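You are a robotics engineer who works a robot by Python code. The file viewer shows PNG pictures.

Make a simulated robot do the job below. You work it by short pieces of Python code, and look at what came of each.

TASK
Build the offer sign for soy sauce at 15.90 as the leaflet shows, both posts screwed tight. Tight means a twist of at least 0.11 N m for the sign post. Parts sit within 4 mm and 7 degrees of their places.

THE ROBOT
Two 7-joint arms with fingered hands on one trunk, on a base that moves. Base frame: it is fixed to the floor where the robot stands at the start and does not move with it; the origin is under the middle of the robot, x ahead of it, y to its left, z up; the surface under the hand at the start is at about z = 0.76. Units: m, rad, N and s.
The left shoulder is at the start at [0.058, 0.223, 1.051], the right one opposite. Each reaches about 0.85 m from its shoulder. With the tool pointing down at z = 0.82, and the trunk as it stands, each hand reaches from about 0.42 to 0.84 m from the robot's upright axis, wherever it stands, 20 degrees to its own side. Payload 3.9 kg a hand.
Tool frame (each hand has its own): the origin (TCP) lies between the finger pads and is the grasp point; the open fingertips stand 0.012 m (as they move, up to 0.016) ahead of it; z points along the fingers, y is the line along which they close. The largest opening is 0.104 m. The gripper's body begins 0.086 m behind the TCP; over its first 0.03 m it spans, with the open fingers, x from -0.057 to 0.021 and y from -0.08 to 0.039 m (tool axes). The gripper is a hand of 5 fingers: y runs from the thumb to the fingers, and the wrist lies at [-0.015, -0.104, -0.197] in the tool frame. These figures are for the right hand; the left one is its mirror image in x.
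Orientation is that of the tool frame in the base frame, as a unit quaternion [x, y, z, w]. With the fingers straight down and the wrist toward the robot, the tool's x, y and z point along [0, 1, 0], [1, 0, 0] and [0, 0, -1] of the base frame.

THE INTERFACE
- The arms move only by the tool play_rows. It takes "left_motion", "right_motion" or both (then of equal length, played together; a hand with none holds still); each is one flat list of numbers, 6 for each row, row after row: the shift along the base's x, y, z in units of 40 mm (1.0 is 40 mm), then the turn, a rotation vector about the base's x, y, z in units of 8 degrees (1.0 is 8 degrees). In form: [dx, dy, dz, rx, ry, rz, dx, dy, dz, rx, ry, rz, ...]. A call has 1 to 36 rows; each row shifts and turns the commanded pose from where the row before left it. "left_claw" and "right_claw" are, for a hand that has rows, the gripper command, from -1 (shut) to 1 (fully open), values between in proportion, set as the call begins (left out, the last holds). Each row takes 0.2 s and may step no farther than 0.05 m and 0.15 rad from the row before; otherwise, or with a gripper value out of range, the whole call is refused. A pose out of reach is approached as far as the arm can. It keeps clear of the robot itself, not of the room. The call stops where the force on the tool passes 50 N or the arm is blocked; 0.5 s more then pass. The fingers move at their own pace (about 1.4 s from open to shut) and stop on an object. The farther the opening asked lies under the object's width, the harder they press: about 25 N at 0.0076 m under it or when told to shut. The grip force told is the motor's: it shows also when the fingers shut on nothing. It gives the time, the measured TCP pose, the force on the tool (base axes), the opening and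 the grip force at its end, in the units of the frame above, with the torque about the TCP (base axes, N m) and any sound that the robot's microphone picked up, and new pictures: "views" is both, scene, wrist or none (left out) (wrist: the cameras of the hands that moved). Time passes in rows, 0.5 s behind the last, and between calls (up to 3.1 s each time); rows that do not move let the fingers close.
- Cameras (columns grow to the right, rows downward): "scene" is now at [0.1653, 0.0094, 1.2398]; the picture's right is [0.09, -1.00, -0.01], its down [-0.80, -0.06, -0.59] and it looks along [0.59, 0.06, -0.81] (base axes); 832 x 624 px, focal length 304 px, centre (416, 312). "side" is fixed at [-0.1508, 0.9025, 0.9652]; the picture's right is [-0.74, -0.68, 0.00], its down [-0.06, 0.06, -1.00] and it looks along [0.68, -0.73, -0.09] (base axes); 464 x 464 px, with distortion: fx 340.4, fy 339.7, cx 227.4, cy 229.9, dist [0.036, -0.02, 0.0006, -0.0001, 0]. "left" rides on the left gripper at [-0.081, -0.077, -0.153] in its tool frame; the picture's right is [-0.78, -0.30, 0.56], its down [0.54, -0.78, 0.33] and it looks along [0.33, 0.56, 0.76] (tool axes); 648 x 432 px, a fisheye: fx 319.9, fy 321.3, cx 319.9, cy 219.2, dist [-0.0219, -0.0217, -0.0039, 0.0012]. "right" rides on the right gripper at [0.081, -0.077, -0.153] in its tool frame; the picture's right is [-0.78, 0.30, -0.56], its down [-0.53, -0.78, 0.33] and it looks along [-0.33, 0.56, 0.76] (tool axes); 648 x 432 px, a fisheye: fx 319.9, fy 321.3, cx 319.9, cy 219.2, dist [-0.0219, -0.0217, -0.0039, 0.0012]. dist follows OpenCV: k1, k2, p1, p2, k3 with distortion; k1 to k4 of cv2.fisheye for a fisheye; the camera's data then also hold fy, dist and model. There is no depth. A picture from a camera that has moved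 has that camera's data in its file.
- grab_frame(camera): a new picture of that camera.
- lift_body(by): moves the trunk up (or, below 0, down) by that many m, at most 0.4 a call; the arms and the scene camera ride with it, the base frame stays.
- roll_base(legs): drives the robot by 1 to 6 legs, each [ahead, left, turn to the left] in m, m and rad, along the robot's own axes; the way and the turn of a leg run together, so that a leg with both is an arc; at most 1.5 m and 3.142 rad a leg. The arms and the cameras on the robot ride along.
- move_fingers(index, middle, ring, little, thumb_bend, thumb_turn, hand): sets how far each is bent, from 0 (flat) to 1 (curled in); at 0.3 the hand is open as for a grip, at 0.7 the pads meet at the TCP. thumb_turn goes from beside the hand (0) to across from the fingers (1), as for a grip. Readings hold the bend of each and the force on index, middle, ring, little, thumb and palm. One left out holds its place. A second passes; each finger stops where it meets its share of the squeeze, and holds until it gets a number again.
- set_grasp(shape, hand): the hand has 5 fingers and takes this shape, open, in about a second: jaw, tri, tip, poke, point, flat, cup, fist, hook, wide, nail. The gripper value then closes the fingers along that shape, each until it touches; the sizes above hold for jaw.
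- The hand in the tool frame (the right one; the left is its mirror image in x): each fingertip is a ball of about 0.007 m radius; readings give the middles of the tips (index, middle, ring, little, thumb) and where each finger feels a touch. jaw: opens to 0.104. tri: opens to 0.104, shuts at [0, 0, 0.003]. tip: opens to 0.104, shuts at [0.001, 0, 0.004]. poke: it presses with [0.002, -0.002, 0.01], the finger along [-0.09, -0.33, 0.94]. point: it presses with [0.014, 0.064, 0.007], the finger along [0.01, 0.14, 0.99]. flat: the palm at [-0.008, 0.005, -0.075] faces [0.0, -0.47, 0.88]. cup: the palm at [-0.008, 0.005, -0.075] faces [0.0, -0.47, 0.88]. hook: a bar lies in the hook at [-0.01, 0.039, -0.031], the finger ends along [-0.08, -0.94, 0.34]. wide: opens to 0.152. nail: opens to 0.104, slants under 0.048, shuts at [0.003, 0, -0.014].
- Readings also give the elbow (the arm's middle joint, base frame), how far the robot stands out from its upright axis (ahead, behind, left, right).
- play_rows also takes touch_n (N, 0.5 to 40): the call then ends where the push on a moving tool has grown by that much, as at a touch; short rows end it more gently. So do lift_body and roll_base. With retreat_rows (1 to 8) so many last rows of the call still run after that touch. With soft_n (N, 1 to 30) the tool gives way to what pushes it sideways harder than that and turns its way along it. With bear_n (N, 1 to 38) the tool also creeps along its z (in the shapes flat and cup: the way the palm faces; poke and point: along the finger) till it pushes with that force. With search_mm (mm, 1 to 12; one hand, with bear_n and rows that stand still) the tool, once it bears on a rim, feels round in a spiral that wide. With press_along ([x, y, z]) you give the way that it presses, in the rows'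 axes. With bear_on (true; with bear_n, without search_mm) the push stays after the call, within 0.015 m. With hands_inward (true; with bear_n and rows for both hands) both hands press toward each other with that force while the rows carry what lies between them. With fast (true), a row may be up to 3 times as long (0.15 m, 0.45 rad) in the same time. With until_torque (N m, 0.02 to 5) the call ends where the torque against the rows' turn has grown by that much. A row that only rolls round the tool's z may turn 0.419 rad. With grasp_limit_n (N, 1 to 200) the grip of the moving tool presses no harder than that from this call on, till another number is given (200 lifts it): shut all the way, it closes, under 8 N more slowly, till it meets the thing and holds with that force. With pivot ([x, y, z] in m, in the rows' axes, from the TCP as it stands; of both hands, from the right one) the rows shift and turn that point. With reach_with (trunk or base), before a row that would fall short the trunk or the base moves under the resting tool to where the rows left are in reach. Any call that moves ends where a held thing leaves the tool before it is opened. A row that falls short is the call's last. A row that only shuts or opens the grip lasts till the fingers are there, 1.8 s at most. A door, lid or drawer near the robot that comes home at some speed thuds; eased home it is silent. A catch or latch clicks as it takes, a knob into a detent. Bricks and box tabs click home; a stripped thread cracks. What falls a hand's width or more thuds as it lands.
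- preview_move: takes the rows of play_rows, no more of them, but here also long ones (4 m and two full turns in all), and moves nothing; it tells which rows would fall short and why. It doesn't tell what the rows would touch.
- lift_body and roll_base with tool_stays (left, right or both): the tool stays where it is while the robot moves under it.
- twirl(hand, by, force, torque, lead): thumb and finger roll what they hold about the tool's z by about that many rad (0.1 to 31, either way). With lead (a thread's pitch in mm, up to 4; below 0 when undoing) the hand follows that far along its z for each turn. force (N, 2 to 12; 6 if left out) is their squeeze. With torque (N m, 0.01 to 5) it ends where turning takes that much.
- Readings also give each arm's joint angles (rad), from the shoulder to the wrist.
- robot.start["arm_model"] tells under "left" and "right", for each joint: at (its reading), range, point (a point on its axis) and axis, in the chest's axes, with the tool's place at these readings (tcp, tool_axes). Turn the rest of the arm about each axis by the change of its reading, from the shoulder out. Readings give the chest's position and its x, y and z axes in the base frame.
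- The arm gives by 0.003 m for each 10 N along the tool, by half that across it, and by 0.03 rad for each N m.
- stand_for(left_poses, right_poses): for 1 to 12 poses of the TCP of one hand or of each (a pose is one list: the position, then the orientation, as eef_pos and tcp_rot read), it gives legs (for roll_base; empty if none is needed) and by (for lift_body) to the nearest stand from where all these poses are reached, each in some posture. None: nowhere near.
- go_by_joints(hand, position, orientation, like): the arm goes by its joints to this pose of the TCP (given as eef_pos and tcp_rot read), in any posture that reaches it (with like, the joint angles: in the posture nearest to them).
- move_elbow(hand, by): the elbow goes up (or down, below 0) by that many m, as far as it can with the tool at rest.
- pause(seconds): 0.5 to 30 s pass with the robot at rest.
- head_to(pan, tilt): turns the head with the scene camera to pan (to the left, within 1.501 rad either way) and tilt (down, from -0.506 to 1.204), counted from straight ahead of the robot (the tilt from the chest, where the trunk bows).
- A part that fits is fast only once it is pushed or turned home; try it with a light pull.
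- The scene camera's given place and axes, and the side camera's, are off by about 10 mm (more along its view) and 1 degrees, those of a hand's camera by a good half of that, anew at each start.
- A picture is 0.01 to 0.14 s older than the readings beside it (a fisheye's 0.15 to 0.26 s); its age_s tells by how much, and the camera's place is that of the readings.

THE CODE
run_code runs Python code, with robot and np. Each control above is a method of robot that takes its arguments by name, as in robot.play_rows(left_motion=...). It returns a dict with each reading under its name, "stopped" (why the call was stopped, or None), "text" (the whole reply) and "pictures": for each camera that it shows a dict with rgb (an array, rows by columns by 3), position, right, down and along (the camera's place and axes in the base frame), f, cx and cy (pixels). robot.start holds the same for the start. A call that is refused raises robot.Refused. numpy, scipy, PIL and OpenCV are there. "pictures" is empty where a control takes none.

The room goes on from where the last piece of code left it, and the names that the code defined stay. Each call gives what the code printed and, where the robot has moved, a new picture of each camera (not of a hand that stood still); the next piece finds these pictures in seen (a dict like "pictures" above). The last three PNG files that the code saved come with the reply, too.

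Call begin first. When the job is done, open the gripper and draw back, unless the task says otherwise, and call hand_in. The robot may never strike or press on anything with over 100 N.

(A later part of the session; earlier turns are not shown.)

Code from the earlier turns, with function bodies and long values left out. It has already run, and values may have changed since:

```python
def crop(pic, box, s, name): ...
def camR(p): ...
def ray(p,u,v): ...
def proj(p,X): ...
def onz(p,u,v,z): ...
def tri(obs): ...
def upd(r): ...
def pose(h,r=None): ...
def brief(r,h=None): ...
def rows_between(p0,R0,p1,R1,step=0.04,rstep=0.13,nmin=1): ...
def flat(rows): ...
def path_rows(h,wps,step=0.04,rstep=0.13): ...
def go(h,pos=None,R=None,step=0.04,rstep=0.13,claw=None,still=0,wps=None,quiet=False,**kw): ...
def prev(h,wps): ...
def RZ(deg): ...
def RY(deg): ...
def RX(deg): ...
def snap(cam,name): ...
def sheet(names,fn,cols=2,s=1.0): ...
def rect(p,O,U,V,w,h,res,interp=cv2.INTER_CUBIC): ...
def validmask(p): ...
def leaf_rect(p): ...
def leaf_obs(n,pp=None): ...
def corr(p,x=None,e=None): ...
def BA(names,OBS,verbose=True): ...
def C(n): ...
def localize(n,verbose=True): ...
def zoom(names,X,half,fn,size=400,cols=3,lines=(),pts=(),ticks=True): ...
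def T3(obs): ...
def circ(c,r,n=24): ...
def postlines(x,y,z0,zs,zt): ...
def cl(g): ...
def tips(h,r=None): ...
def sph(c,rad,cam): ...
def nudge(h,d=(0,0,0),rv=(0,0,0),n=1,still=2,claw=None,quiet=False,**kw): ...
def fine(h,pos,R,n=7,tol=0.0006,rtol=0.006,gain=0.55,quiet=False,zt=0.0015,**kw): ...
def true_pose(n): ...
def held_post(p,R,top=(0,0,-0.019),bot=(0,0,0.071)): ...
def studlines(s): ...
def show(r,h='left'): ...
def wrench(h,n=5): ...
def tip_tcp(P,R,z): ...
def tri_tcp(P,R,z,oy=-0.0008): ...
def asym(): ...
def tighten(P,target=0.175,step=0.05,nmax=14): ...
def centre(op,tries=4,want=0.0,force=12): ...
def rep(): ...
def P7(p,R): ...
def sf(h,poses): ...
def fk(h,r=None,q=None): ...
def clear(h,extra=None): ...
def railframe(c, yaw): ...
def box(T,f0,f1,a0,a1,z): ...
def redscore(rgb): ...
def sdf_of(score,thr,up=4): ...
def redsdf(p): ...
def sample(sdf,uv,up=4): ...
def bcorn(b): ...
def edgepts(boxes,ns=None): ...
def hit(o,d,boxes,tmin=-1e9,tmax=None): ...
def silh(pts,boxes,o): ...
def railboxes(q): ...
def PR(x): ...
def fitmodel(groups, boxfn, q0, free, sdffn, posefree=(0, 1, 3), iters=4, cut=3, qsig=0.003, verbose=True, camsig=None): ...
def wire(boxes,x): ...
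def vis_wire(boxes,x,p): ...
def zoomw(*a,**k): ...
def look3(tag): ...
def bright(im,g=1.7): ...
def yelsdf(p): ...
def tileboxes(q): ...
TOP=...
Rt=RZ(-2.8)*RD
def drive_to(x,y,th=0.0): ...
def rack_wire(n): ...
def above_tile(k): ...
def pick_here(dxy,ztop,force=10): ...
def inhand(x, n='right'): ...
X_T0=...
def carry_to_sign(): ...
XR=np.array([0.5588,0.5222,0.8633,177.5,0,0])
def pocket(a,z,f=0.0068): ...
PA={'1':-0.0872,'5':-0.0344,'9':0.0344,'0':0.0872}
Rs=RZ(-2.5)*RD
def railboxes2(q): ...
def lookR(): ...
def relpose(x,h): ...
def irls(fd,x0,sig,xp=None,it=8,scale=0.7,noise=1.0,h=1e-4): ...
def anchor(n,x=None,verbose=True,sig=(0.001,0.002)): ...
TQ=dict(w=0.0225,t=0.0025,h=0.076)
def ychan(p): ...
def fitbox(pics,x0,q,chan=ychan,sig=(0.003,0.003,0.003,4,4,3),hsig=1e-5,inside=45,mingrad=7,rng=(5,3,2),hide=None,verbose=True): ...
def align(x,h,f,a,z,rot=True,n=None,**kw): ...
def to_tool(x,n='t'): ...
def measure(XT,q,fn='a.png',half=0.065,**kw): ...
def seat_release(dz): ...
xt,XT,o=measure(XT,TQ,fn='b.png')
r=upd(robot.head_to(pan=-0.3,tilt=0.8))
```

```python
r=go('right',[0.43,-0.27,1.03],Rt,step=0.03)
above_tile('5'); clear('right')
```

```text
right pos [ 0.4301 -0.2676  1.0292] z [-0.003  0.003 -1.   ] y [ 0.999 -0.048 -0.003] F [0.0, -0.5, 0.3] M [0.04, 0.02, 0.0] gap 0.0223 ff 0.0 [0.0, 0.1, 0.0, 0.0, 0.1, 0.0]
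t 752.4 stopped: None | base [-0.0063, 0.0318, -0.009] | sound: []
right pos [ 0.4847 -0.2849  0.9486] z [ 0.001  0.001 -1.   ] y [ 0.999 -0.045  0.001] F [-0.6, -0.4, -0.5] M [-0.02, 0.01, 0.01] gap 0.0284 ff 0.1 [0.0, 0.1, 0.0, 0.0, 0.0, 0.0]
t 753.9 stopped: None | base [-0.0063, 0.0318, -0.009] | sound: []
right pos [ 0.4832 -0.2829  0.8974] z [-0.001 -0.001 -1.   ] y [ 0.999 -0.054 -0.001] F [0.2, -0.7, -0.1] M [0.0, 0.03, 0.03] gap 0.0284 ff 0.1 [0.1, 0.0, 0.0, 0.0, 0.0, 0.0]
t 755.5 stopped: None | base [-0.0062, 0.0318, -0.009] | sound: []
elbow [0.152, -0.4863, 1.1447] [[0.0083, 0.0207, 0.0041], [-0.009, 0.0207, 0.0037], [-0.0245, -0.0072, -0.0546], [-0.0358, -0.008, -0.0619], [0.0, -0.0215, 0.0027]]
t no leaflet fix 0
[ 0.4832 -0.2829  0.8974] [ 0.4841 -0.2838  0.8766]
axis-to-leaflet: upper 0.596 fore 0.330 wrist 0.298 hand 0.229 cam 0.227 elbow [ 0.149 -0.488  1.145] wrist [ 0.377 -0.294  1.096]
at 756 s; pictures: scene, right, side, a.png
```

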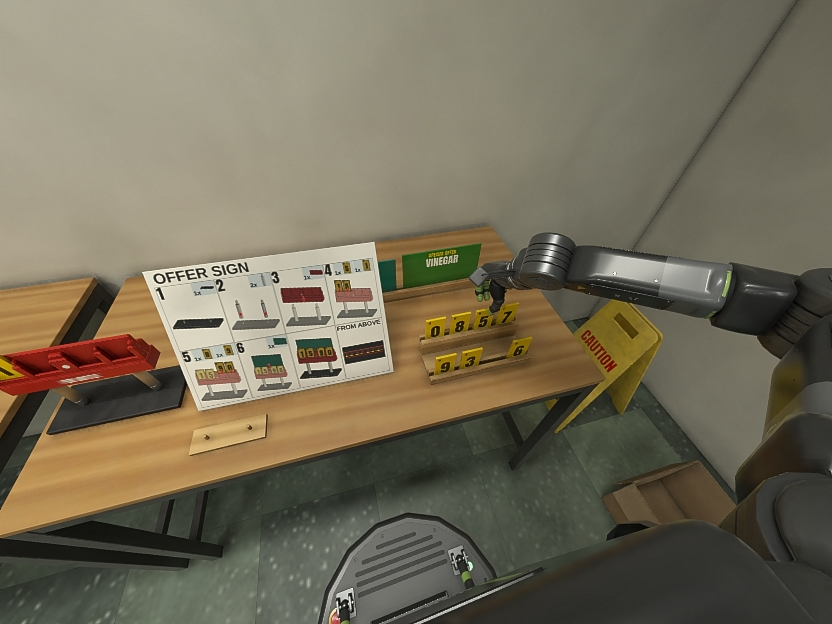

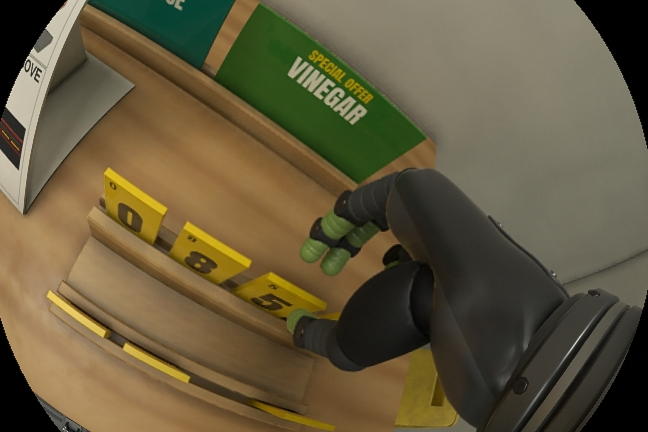

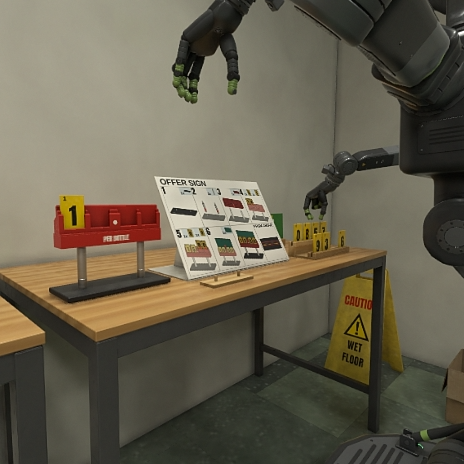

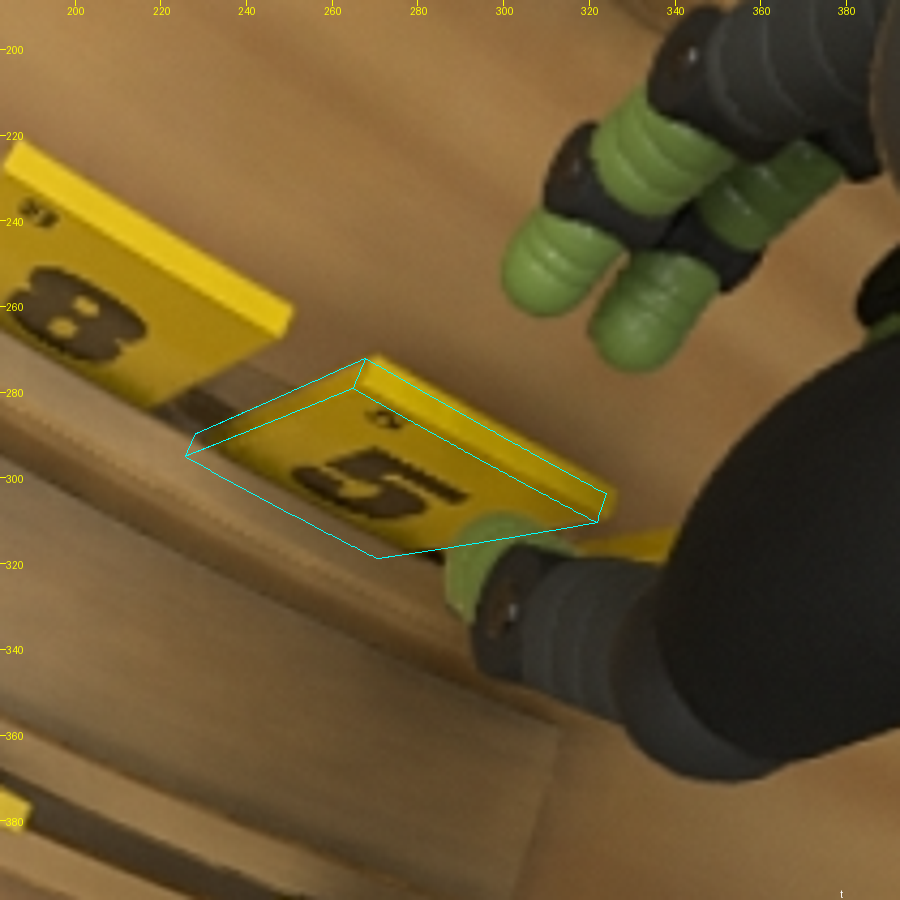

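```python
ok=pick_here((0.0015,-0.001),TOP['5'][2]); print(ok)
```

```text
right pos [ 0.4852 -0.286   0.8706] z [-0.001 -0.001 -1.   ] y [ 0.999 -0.054 -0.001] F [-0.1, 0.0, 0.7] M [-0.01, 0.01, -0.01] gap 0.0284 ff 0.0 [0.0, 0.1, 0.0, 0.0, 0.1, 0.1]
t 757.5 stopped: None | base [-0.0062, 0.0318, -0.009] | sound: []
right pos [ 0.4852 -0.286   0.8705] z [ 0.001 -0.001 -1.   ] y [ 0.999 -0.054  0.001] F [0.6, 0.0, -0.3] M [0.0, -0.01, -0.02] gap 0.0014 ff 9.8 [6.3, 3.7, 0.0, 0.0, 9.7, 0.0]
t 759.8 stopped: None | base [-0.0062, 0.0318, -0.009] | sound: []
[[0.0095, 0.0045, 0.0043], [-0.0089, 0.0055, 0.0034], [-0.0251, -0.0062, -0.0636], [-0.0366, -0.0066, -0.0694], [-0.0006, -0.0101, 0.0034]] [[0.0075, 0.0002, 0.0039], [-0.0088, 0.0014, 0.0033], None, None, [-0.0002, -0.0042, 0.0017]] [0.18, -0.1, -0.01]
right pos [ 0.4842 -0.2844  0.9051] z [ 0.  0. -1.] y [ 0.999 -0.054  0.   ] F [0.5, -0.9, 0.0] M [0.01, 0.0, 0.0] gap 0.0003 ff 10.0 [5.5, 4.0, 0.1, 0.1, 9.6, 0.1]
t 762.0 stopped: None | base [-0.0062, 0.0318, -0.009] | sound: []
[-0.06, -0.06, -0.41]
right pos [ 0.4836 -0.285   0.9661] z [-0.001 -0.001 -1.   ] y [ 0.999 -0.054 -0.001] F [-0.2, -0.4, -0.5] M [0.0, -0.01, 0.04] gap 0.0 ff 9.7 [6.0, 3.7, 0.0, 0.0, 9.7, 0.1]
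t 763.7 stopped: None | base [-0.0062, 0.0318, -0.009] | sound: []
True
at 764 s; pictures: scene, right, side
```

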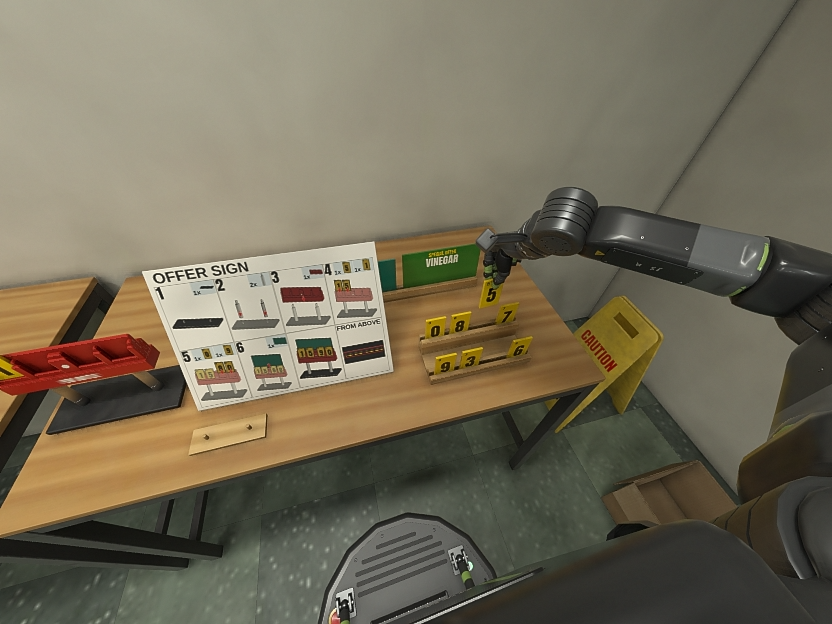

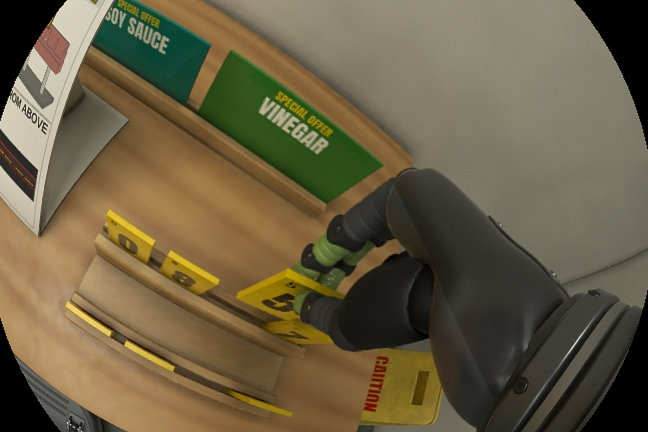

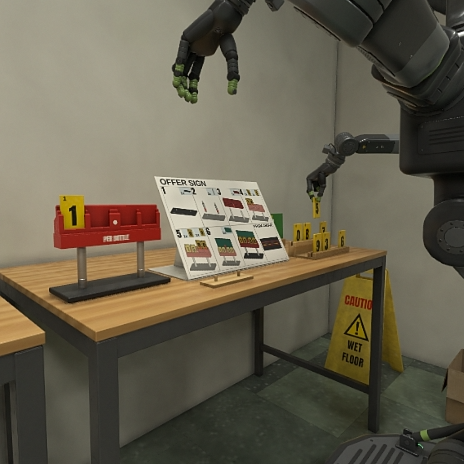

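```python
r=carry_to_sign()
k='5'
r=go('right',wps=[(pocket(PA[k],0.19,0.09),Rs),(pocket(PA[k],0.172,0.008),Rs)],step=0.025,still=3); clear('right')
xt,XT,o=measure(X_T0,TQ); print(XT.round(4))
```

```text
right pos [ 0.4006 -0.1184  1.0709] z [ 0.003 -0.003 -1.   ] y [ 0.999 -0.048  0.003] F [-0.1, 0.3, 0.4] M [0.02, -0.02, -0.01] gap 0.0 ff 9.8 [5.9, 3.6, 0.0, 0.1, 9.5, 0.1]
t 766.4 stopped: None | base [-0.0063, 0.0318, -0.009] | sound: []
base [-0.0023, 0.4913, 0.013] None
right pos [0.4041 0.3467 1.0707] z [ 0.003 -0.006 -1.   ] y [ 1.    -0.031  0.003] F [0.0, 0.3, -0.2] M [-0.01, -0.04, 0.01] gap 0.0 ff 10.0 [5.8, 3.7, 0.1, 0.1, 9.6, 0.0]
t 770.5 stopped: None | base [-0.0081, 0.4844, 0.009] | sound: []
right pos [0.5542 0.5559 1.035 ] z [ 0.     0.003 -1.   ] y [ 0.999 -0.04  -0.   ] F [-1.0, -0.5, -0.6] M [0.01, -0.04, 0.01] gap 0.0 ff 9.7 [5.9, 3.5, 0.0, 0.0, 9.5, 0.0]
t 774.4 stopped: None | base [-0.008, 0.4844, 0.009] | sound: []
axis-to-leaflet: upper 0.336 fore 0.309 wrist 0.291 hand 0.211 cam 0.291 elbow [0.342 0.261 1.207] wrist [0.448 0.543 1.234]
anchor t 138 [-1.1  0.5 -0.5  1.2  1.9 -1.2] med 0.24
anchor t2 218 [ 0.1  0.1  0.1  0.6 -0.1  0.3] med 0.24
anchor t3 165 [-0.1  0.5 -0.7  1.2  1.4  0.4] med 0.23
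fit n [61, 75, 101] med 0.22 h 78.3 sd [0.2 0.2 0.3] [0.4 0.2 0.3]
top f,a,z [  9.9 -33.1 177.2] bottom [ 12.9 -34.   99. ] yaw/pitch/roll [ 6.1 -2.1 -0.9]
[ -0.0009  -0.0023  -0.0062 -95.9117   2.0439 179.3484]
at 774 s; pictures: scene, right, left, side, a.png
```

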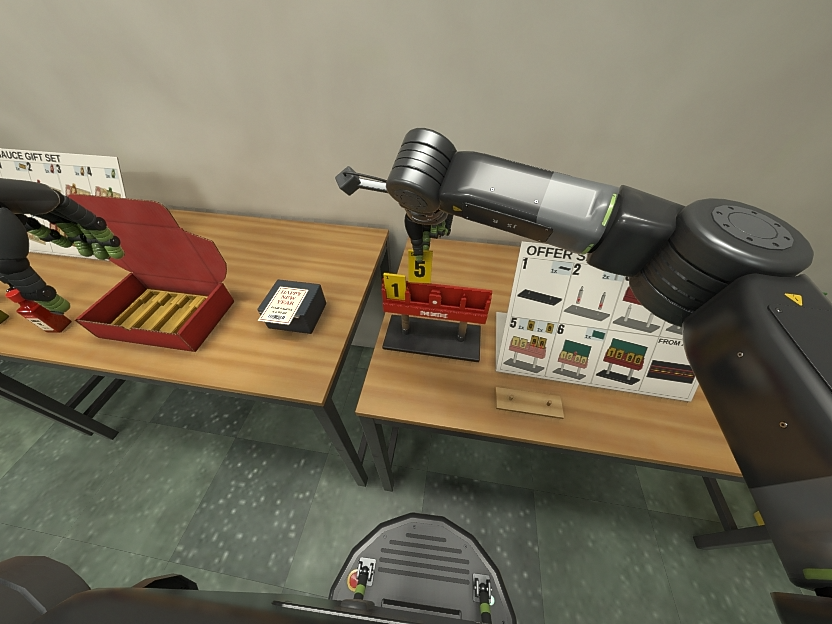

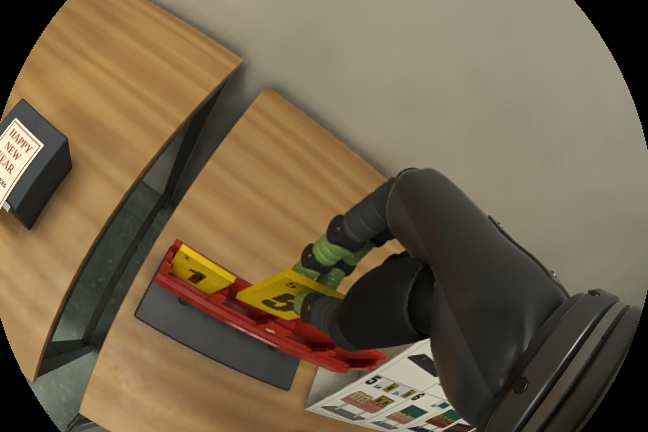

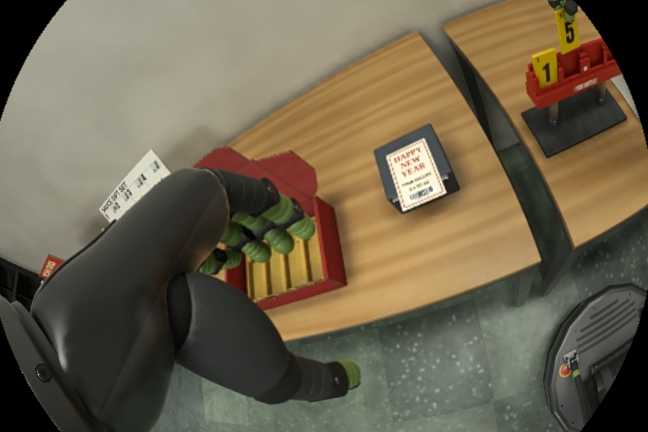

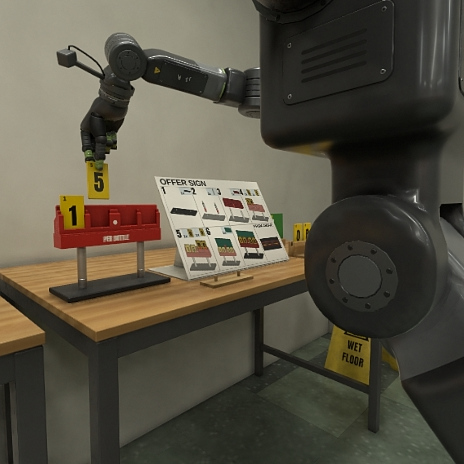

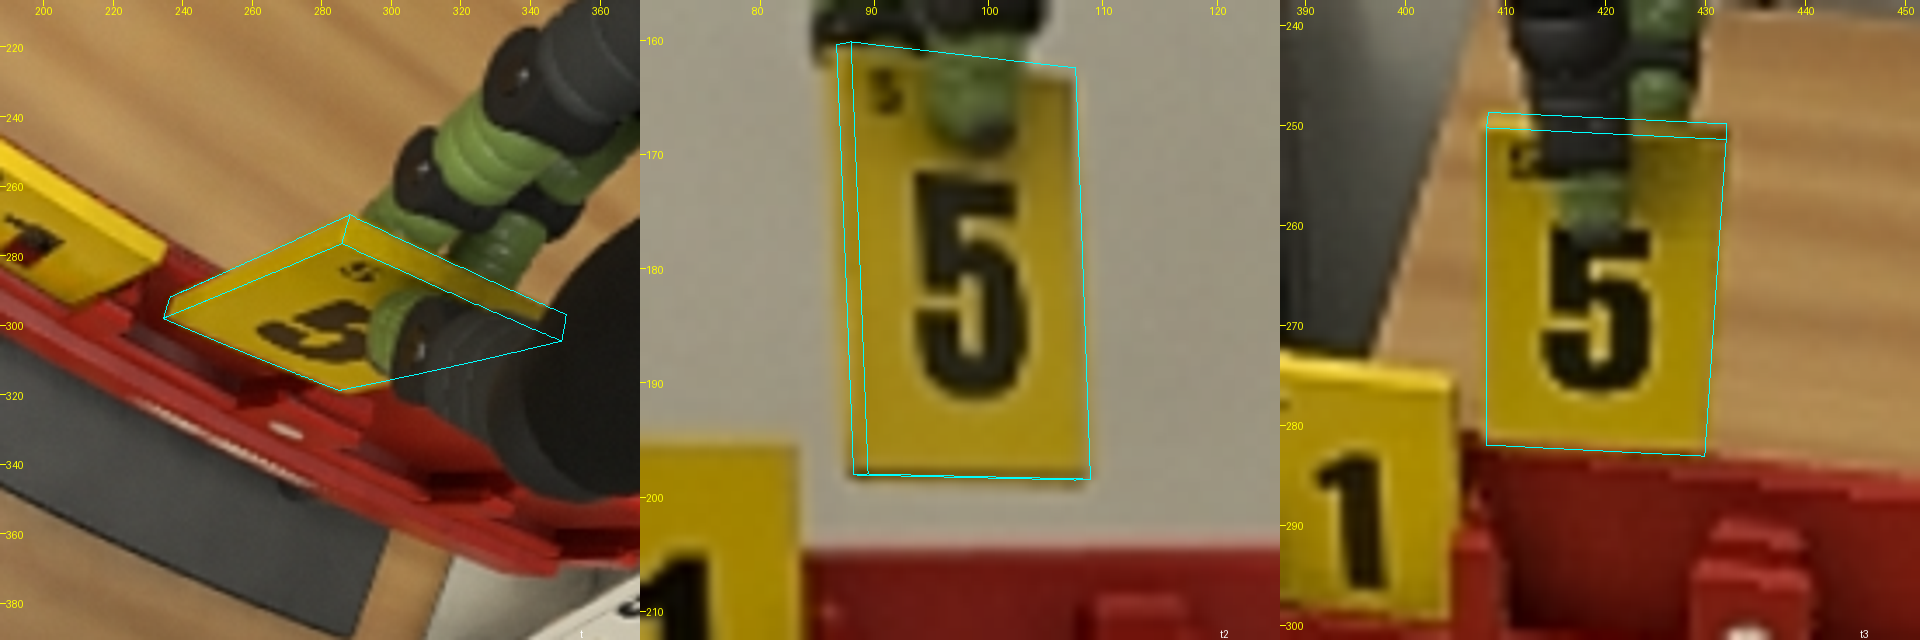

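```python
r=align(xt,TQ['h'],0.009,PA[k],0.088)
xt,XT,o=measure(XT,TQ); print(XT.round(4))
```

```text
move [  3.9   0.2 -11. ] turn [-0.9 -2.1 -6.1]
right pos [0.5551 0.5568 1.0248] z [ 0.033 -0.014 -0.999] y [ 0.988 -0.149  0.035] F [0.3, 0.2, -0.3] M [-0.01, -0.02, 0.0] gap 0.0 ff 9.8 [6.0, 3.6, 0.0, 0.0, 9.5, 0.0]
t 775.8 stopped: None | base [-0.008, 0.4844, 0.009] | sound: []
anchor t 95 [-0.7  1.5 -0.5  2.5  1.1 -1.1] med 0.35
anchor t2 218 [ 0.1  0.1  0.1  0.7 -0.2  0.3] med 0.22
anchor t3 155 [-0.1  0.5 -0.7  1.1  1.5  0.5] med 0.19
fit n [61, 91, 75] med 0.16 h 78.3 sd [0.2 0.2 0.3] [0.4 0.2 0.3]
top f,a,z [  9.8 -34.3 166.9] bottom [ 10.1 -33.9  88.6] yaw/pitch/roll [-0.6 -0.2  0.3]
[ -0.0023  -0.0031  -0.0063 -95.5551   2.0941 179.7144]
at 776 s; pictures: scene, right, side, a.png
```

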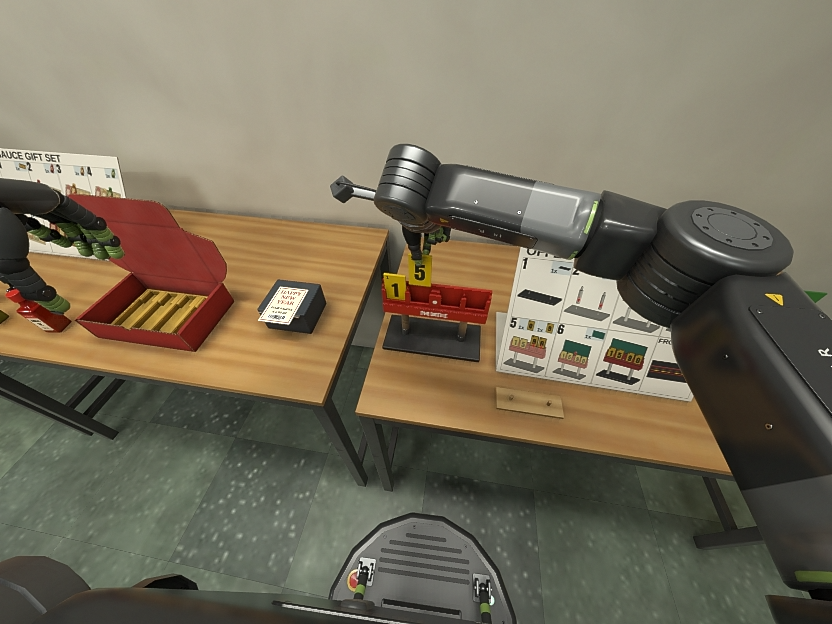

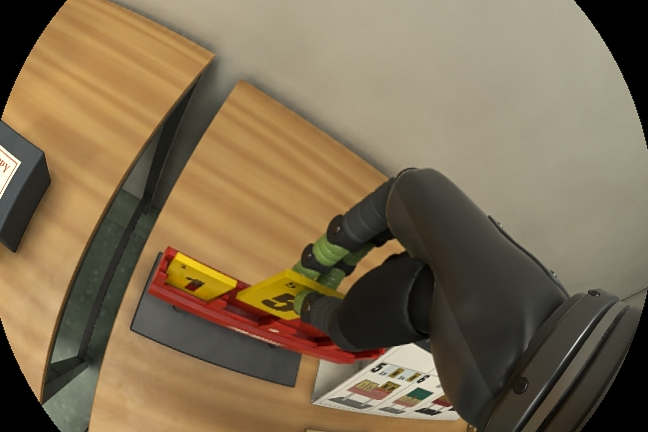

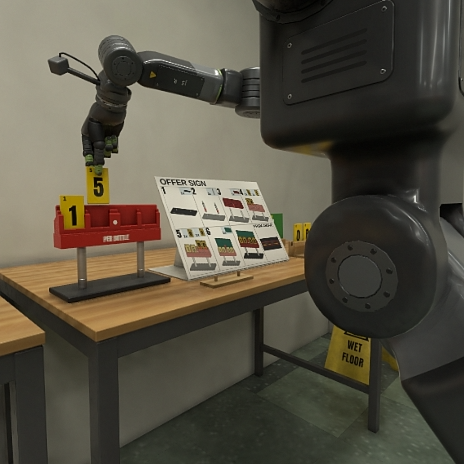

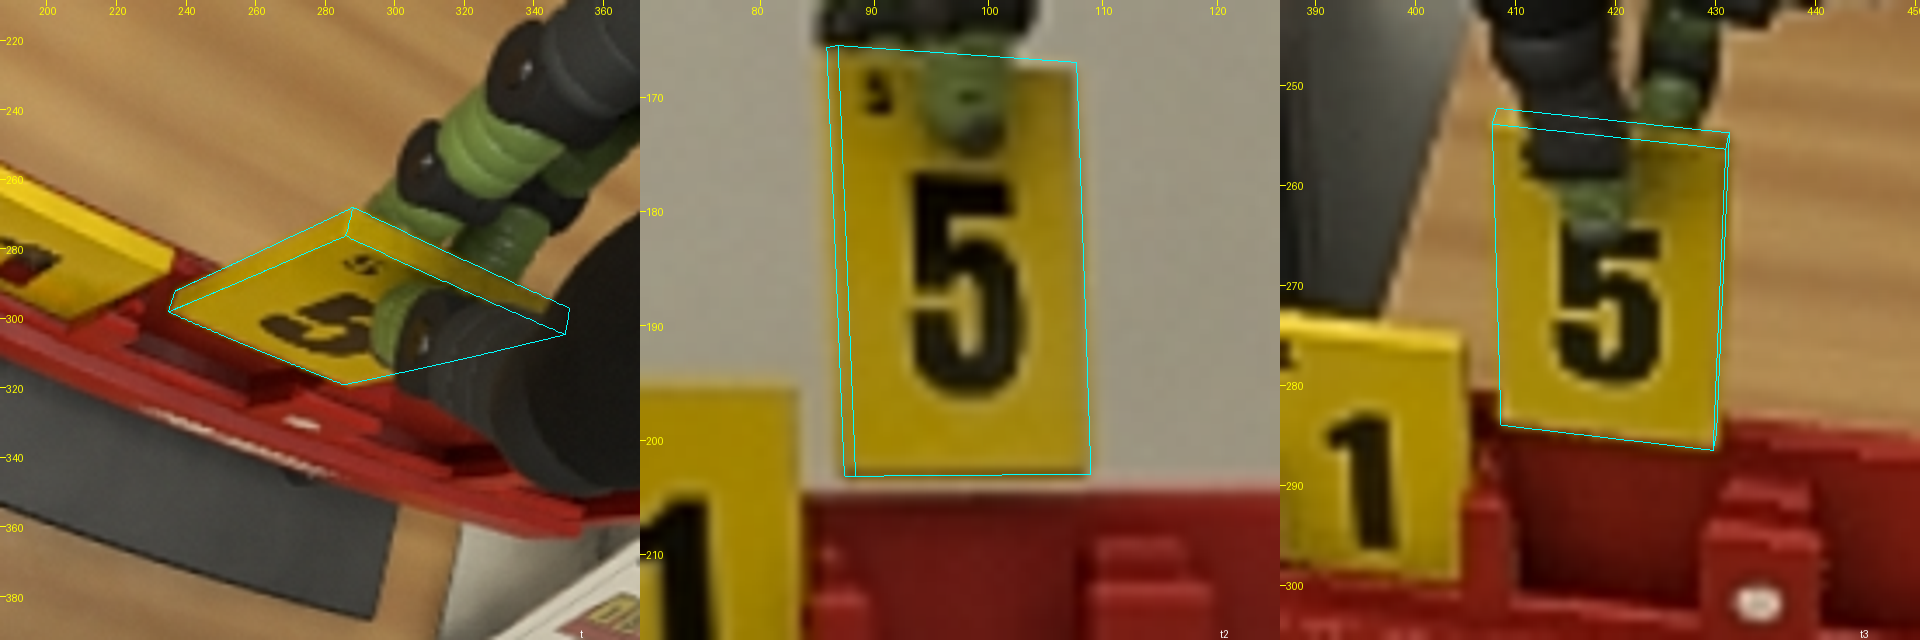

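```python
r=align(xt,TQ['h'],0.0078,PA[k],0.080,touch_n=2)
xt,XT,o=measure(XT,TQ); print(XT.round(4))
```

```text
move [ 2.3  0.4 -8.6] turn [ 0.3 -0.2  0.6]
right pos [0.555  0.5569 1.0163] z [ 0.04  -0.016 -0.999] y [ 0.989 -0.142  0.042] F [-0.9, 0.8, -0.3] M [0.0, -0.02, 0.01] gap 0.0 ff 10.3 [6.0, 3.6, 0.1, 0.0, 9.5, 0.0]
t 777.2 stopped: None | base [-0.0081, 0.4844, 0.009] | sound: []
anchor t 100 [-0.6  1.5 -0.6  2.5  1.  -0.9] med 0.33
anchor t2 197 [ 0.1  0.1  0.1  0.7 -0.3  0.2] med 0.26
anchor t3 155 [-0.1  0.4 -0.7  1.1  1.5  0.5] med 0.2
fit n [61, 75, 74] med 0.15 h 78.3 sd [0.2 0.3 0.3] [0.4 0.2 0.3]
top f,a,z [  8.8 -35.2 158.4] bottom [  8.4 -34.8  80.1] yaw/pitch/roll [-0.2  0.3  0.3]
[ -0.0014  -0.0022  -0.0064 -95.5226   1.9638 179.6483]
at 777 s; pictures: scene, right, side, a.png
```

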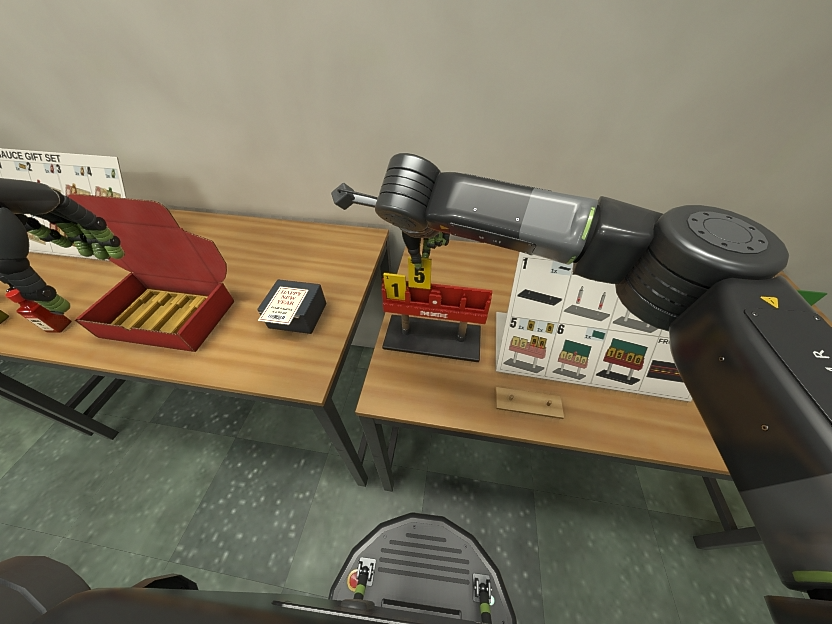

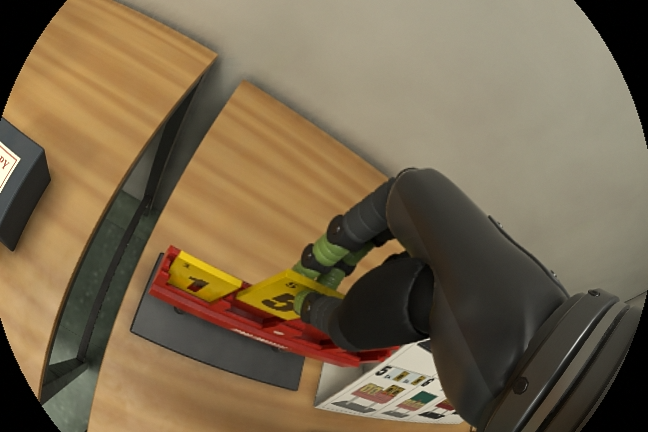

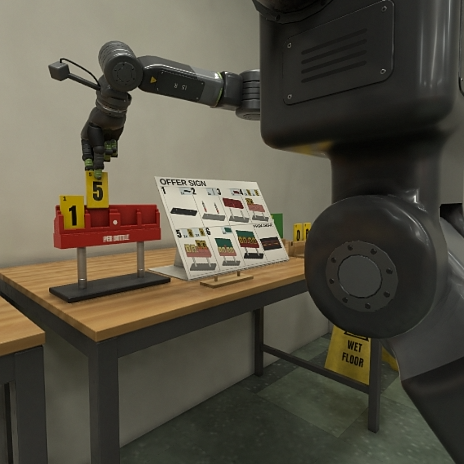

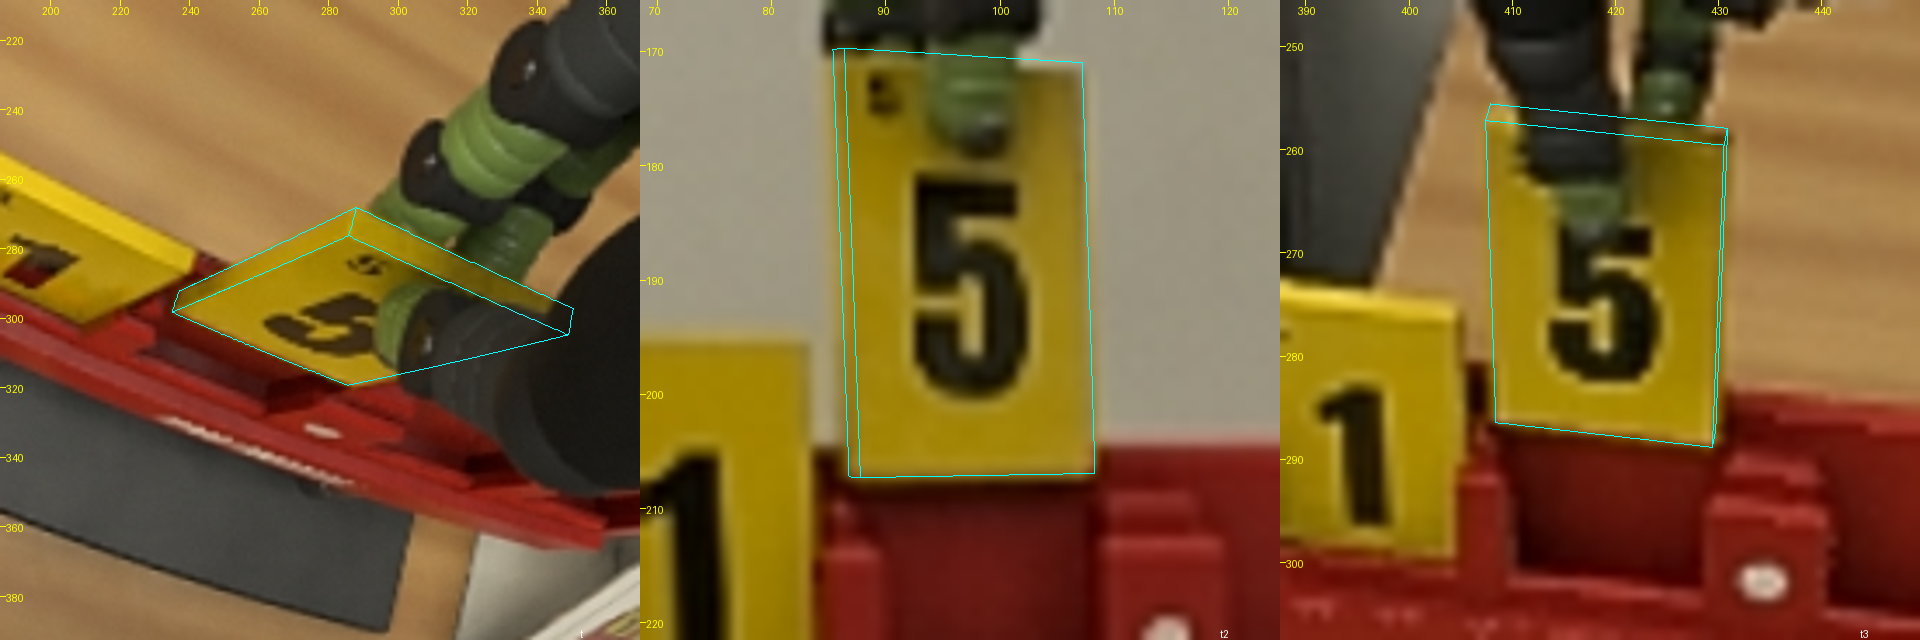

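```python
r=align(xt,TQ['h'],0.006,PA[k],0.078,rot=False,touch_n=2)
if not r['stopped']: r=nudge('right',(0,0,-0.02),n=10,touch_n=2)
xt,XT,o=measure(XT,TQ); print(XT.round(4))
```

```text
move [ 2.4 -0.5 -2.1] turn [0. 0. 0.]
right pos [0.5588 0.5559 1.0143] z [ 0.039 -0.008 -0.999] y [ 0.989 -0.141  0.04 ] F [0.2, -1.2, 0.3] M [0.04, -0.02, 0.03] gap 0.0 ff 10.0 [5.8, 3.6, 0.1, 0.0, 9.6, 0.1]
t 778.5 stopped: None | base [-0.0081, 0.4844, 0.009] | sound: []
right pos [0.5581 0.5555 0.9943] z [ 0.039 -0.008 -0.999] y [ 0.99  -0.138  0.04 ] F [0.0, -0.2, 0.0] M [0.03, 0.0, -0.01] gap 0.0 ff 10.2 [6.0, 3.6, 0.1, 0.1, 9.5, 0.0]
t 781.0 stopped: None | base [-0.008, 0.4844, 0.009] | sound: []
anchor t 101 [-1.2  1.5 -0.3  2.1  1.6 -1.2] med 0.29
anchor t2 197 [ 0.1  0.2  0.1  0.7 -0.3  0.3] med 0.25
anchor t3 155 [-0.1  0.4 -0.7  1.1  1.5  0.5] med 0.21
fit n [52, 71, 73] med 0.15 h 78.3 sd [0.2 0.3 0.3] [0.4 0.2 0.4]
top f,a,z [  5.7 -34.7 136.6] bottom [  5.8 -34.2  58.3] yaw/pitch/roll [-0.3 -0.1  0.3]
[  -0.0005   -0.0016   -0.0063  -95.1844    2.2727 -179.9289]
at 781 s; pictures: scene, right, side, a.png
```

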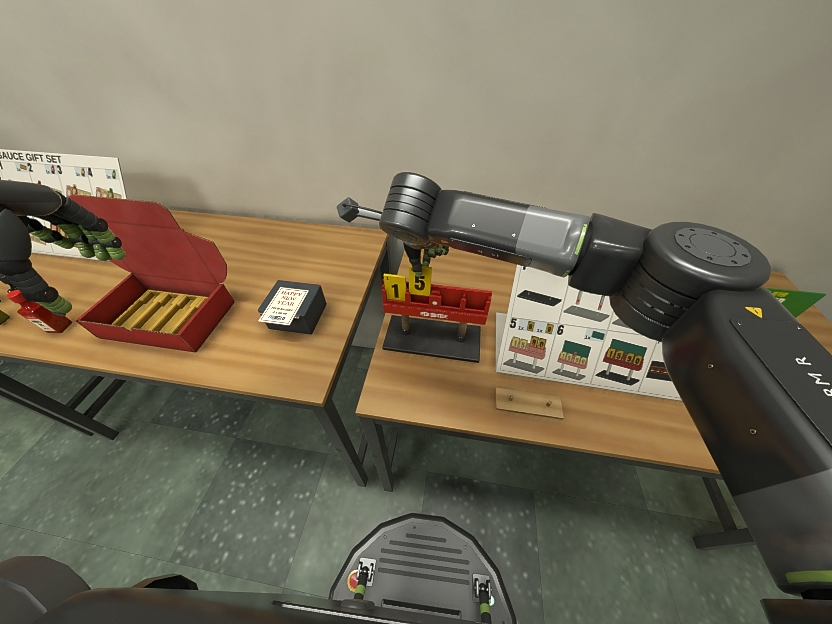

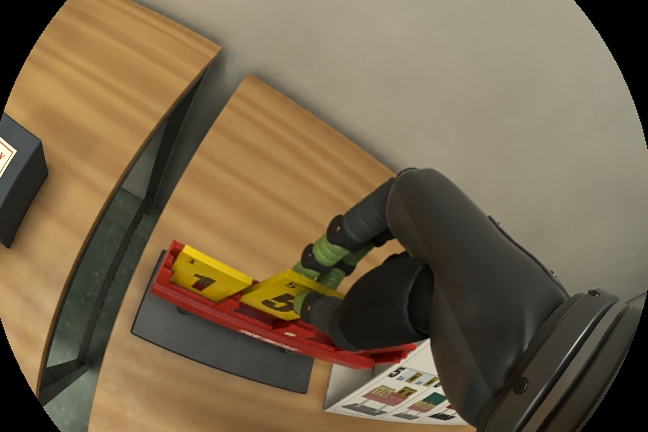

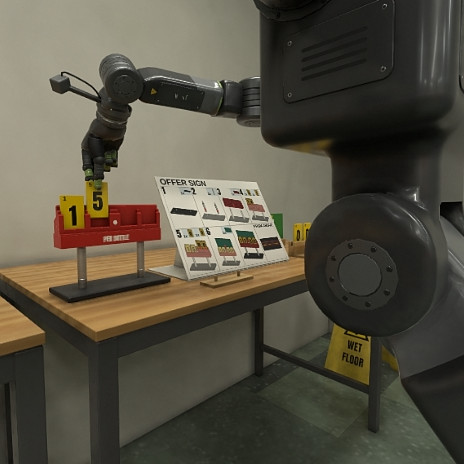

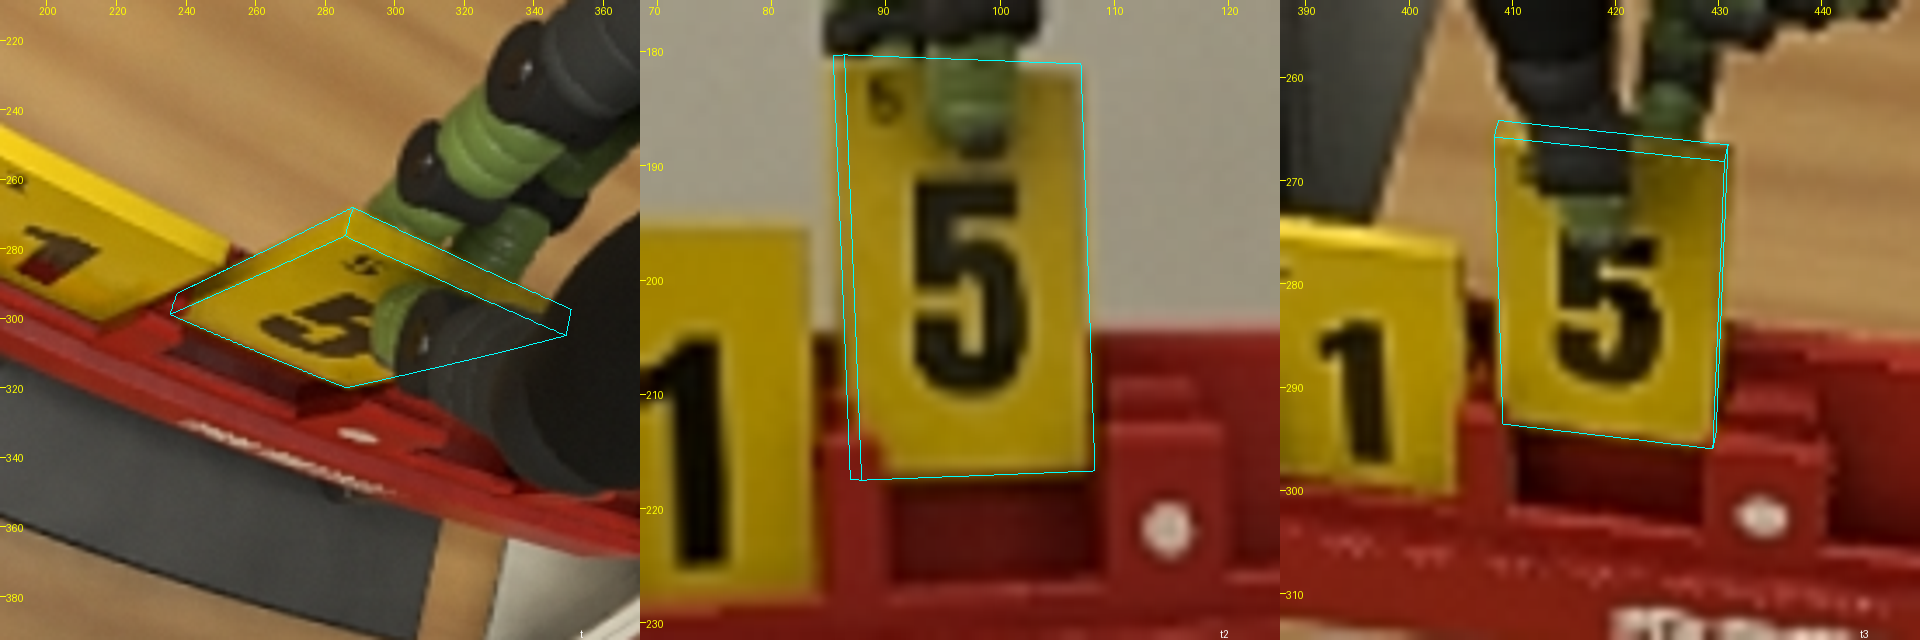

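```python
r=seat_release(0.036)
xt,XT,o=measure(XT,TQ); print(XT.round(4)); clear('right')
```

```text
right pos [0.5583 0.5562 0.9651] z [ 0.039 -0.008 -0.999] y [ 0.989 -0.141  0.04 ] F [-0.1, -0.5, -0.1] M [-0.01, 0.01, -0.02] gap 0.0 ff 10.3 [6.2, 3.4, 0.1, 0.0, 9.8, 0.0]
t 784.9 stopped: stopped in row 17 (right hand): the force on the tool changed by as much as was asked; the commanded pose now lies on the row's line, as far along as the tool got | base [-0.008, 0.4844, 0.009] | sound: []
tcp above rail base 101.8
anchor t 107 [-1.3  2.1 -0.3  2.7  1.7 -1. ] med 0.43
anchor t2 197 [ 0.1  0.1  0.1  0.8 -0.2  0.2] med 0.25
anchor t3 155 [-0.1  0.4 -0.8  1.   1.6  0.4] med 0.2
fit n [37, 53, 38] med 0.2 h 78.3 sd [0.2 0.3 0.4] [0.6 0.2 0.5]
top f,a,z [  5.3 -34.7 106.4] bottom [  5.7 -34.5  28.1] yaw/pitch/roll [ 0.2 -0.3  0.1]
[ -0.0018  -0.0011  -0.0053 -95.8577   2.4535 179.8881]
axis-to-leaflet: upper 0.317 fore 0.280 wrist 0.264 hand 0.200 cam 0.264 elbow [0.342 0.271 1.169] wrist [0.443 0.557 1.159]
at 785 s; pictures: scene, right, side, a.png
```

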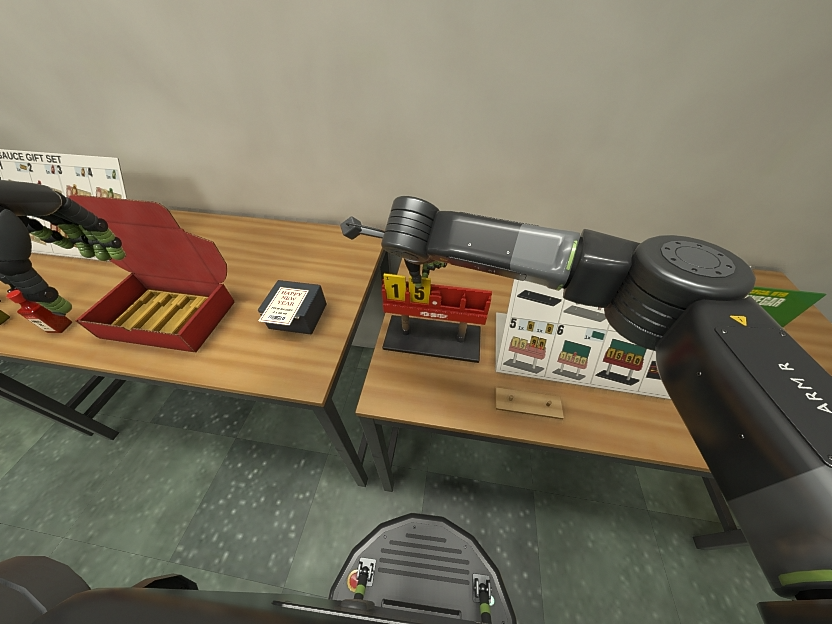

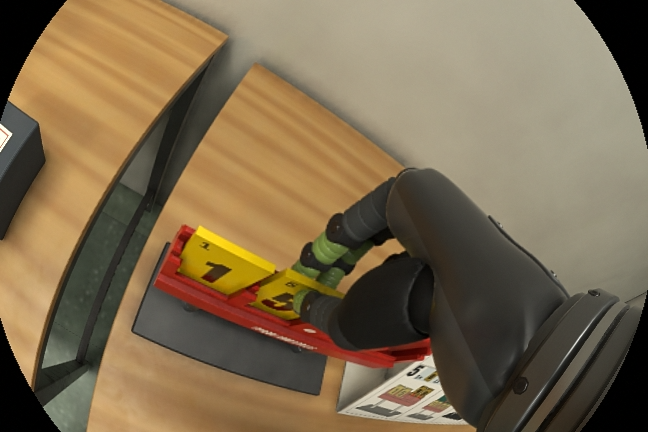

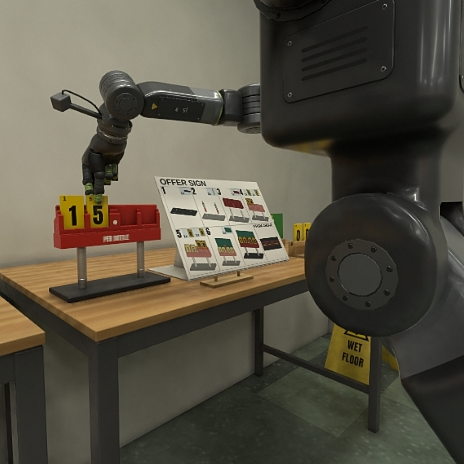

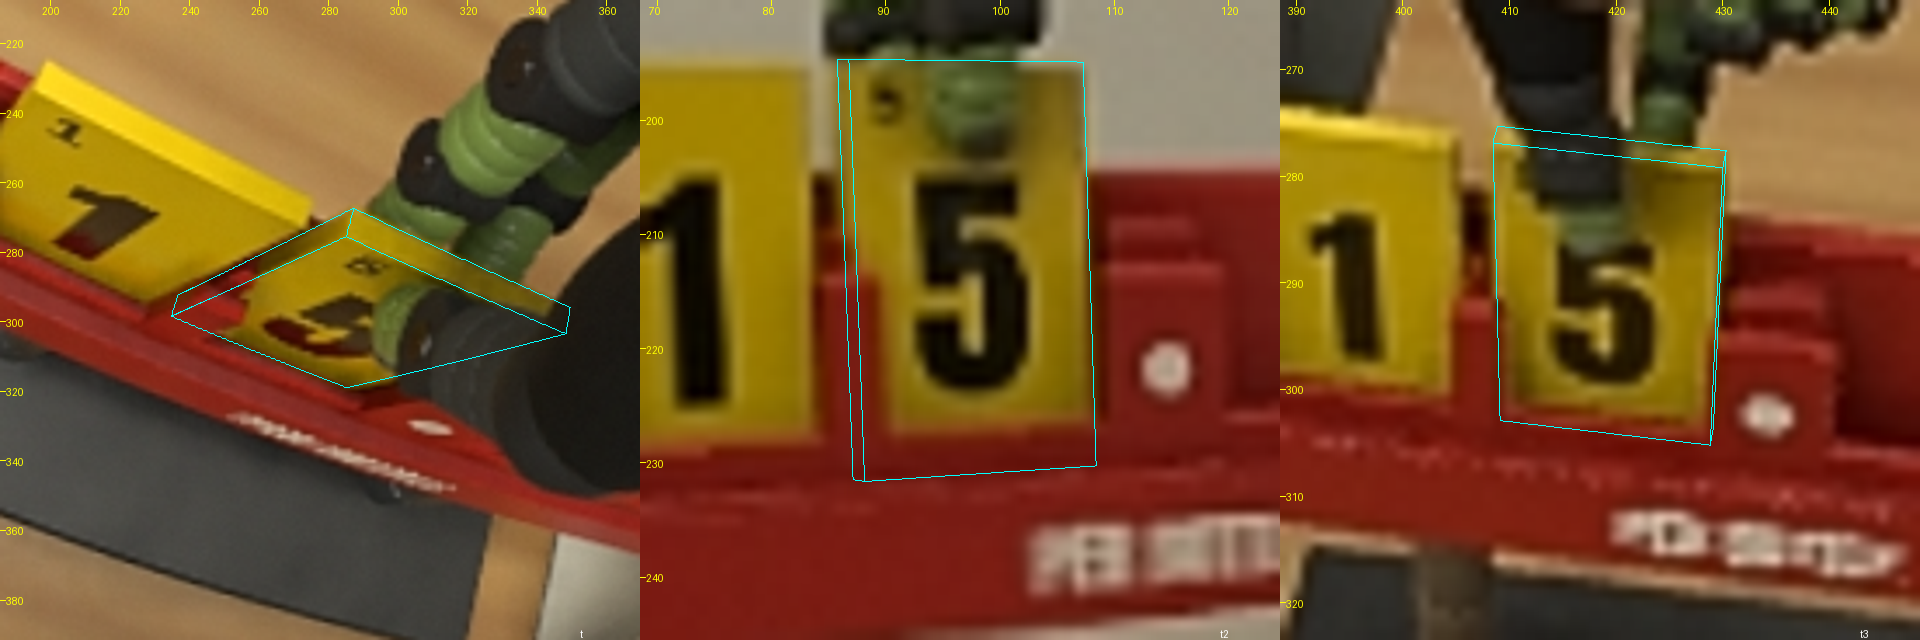

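```python
def release_rise():
    r=nudge('right',(0,0,0.0005),claw=cl(0.022),still=3)
    r=nudge('right',(0,0,0.07),n=6,still=2,touch_n=3)
    return r
def back_to_pick():
    p,_=pose('right')
    r=go('right',wps=[([0.47,p[1]-0.01,1.07],Rs),([0.40,0.38,1.07],Rt)],step=0.03); clear('right')
    r=drive_to(0.0,0.03)
    r=upd(robot.head_to(pan=-0.3,tilt=0.8)); brief(r,'right'); clear('right')
r=release_rise()
lookR(); zoomw(['t','t2','t3'],pocket(-0.03,0.07),0.1,'a.png',[],size=640,cols=3)
```

```text
right pos [0.5585 0.5559 0.9651] z [ 0.039 -0.008 -0.999] y [ 0.989 -0.141  0.04 ] F [-0.1, -0.3, 0.1] M [-0.02, -0.02, -0.02] gap 0.0202 ff 0.0 [0.1, 0.0, 0.0, 0.0, 0.0, 0.1]
t 787.5 stopped: None | base [-0.0081, 0.4844, 0.009] | sound: []
right pos [0.5597 0.554  1.0349] z [ 0.039 -0.008 -0.999] y [ 0.989 -0.141  0.04 ] F [0.1, 0.7, 0.0] M [0.01, 0.02, -0.02] gap 0.0202 ff 0.1 [0.0, 0.1, 0.0, 0.0, 0.0, 0.1]
t 790.9 stopped: None | base [-0.0081, 0.4844, 0.009] | sound: []
anchor t 111 [-0.4  1.8  0.4  2.4  1.3 -0.6] med 0.58
anchor t2 201 [ 0.1  0.1  0.1  0.7 -0.3  0.2] med 0.26
anchor t3 155 [-0.1  0.4 -0.7  1.   1.6  0.4] med 0.18
at 791 s; pictures: scene, right, side, a.png
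```

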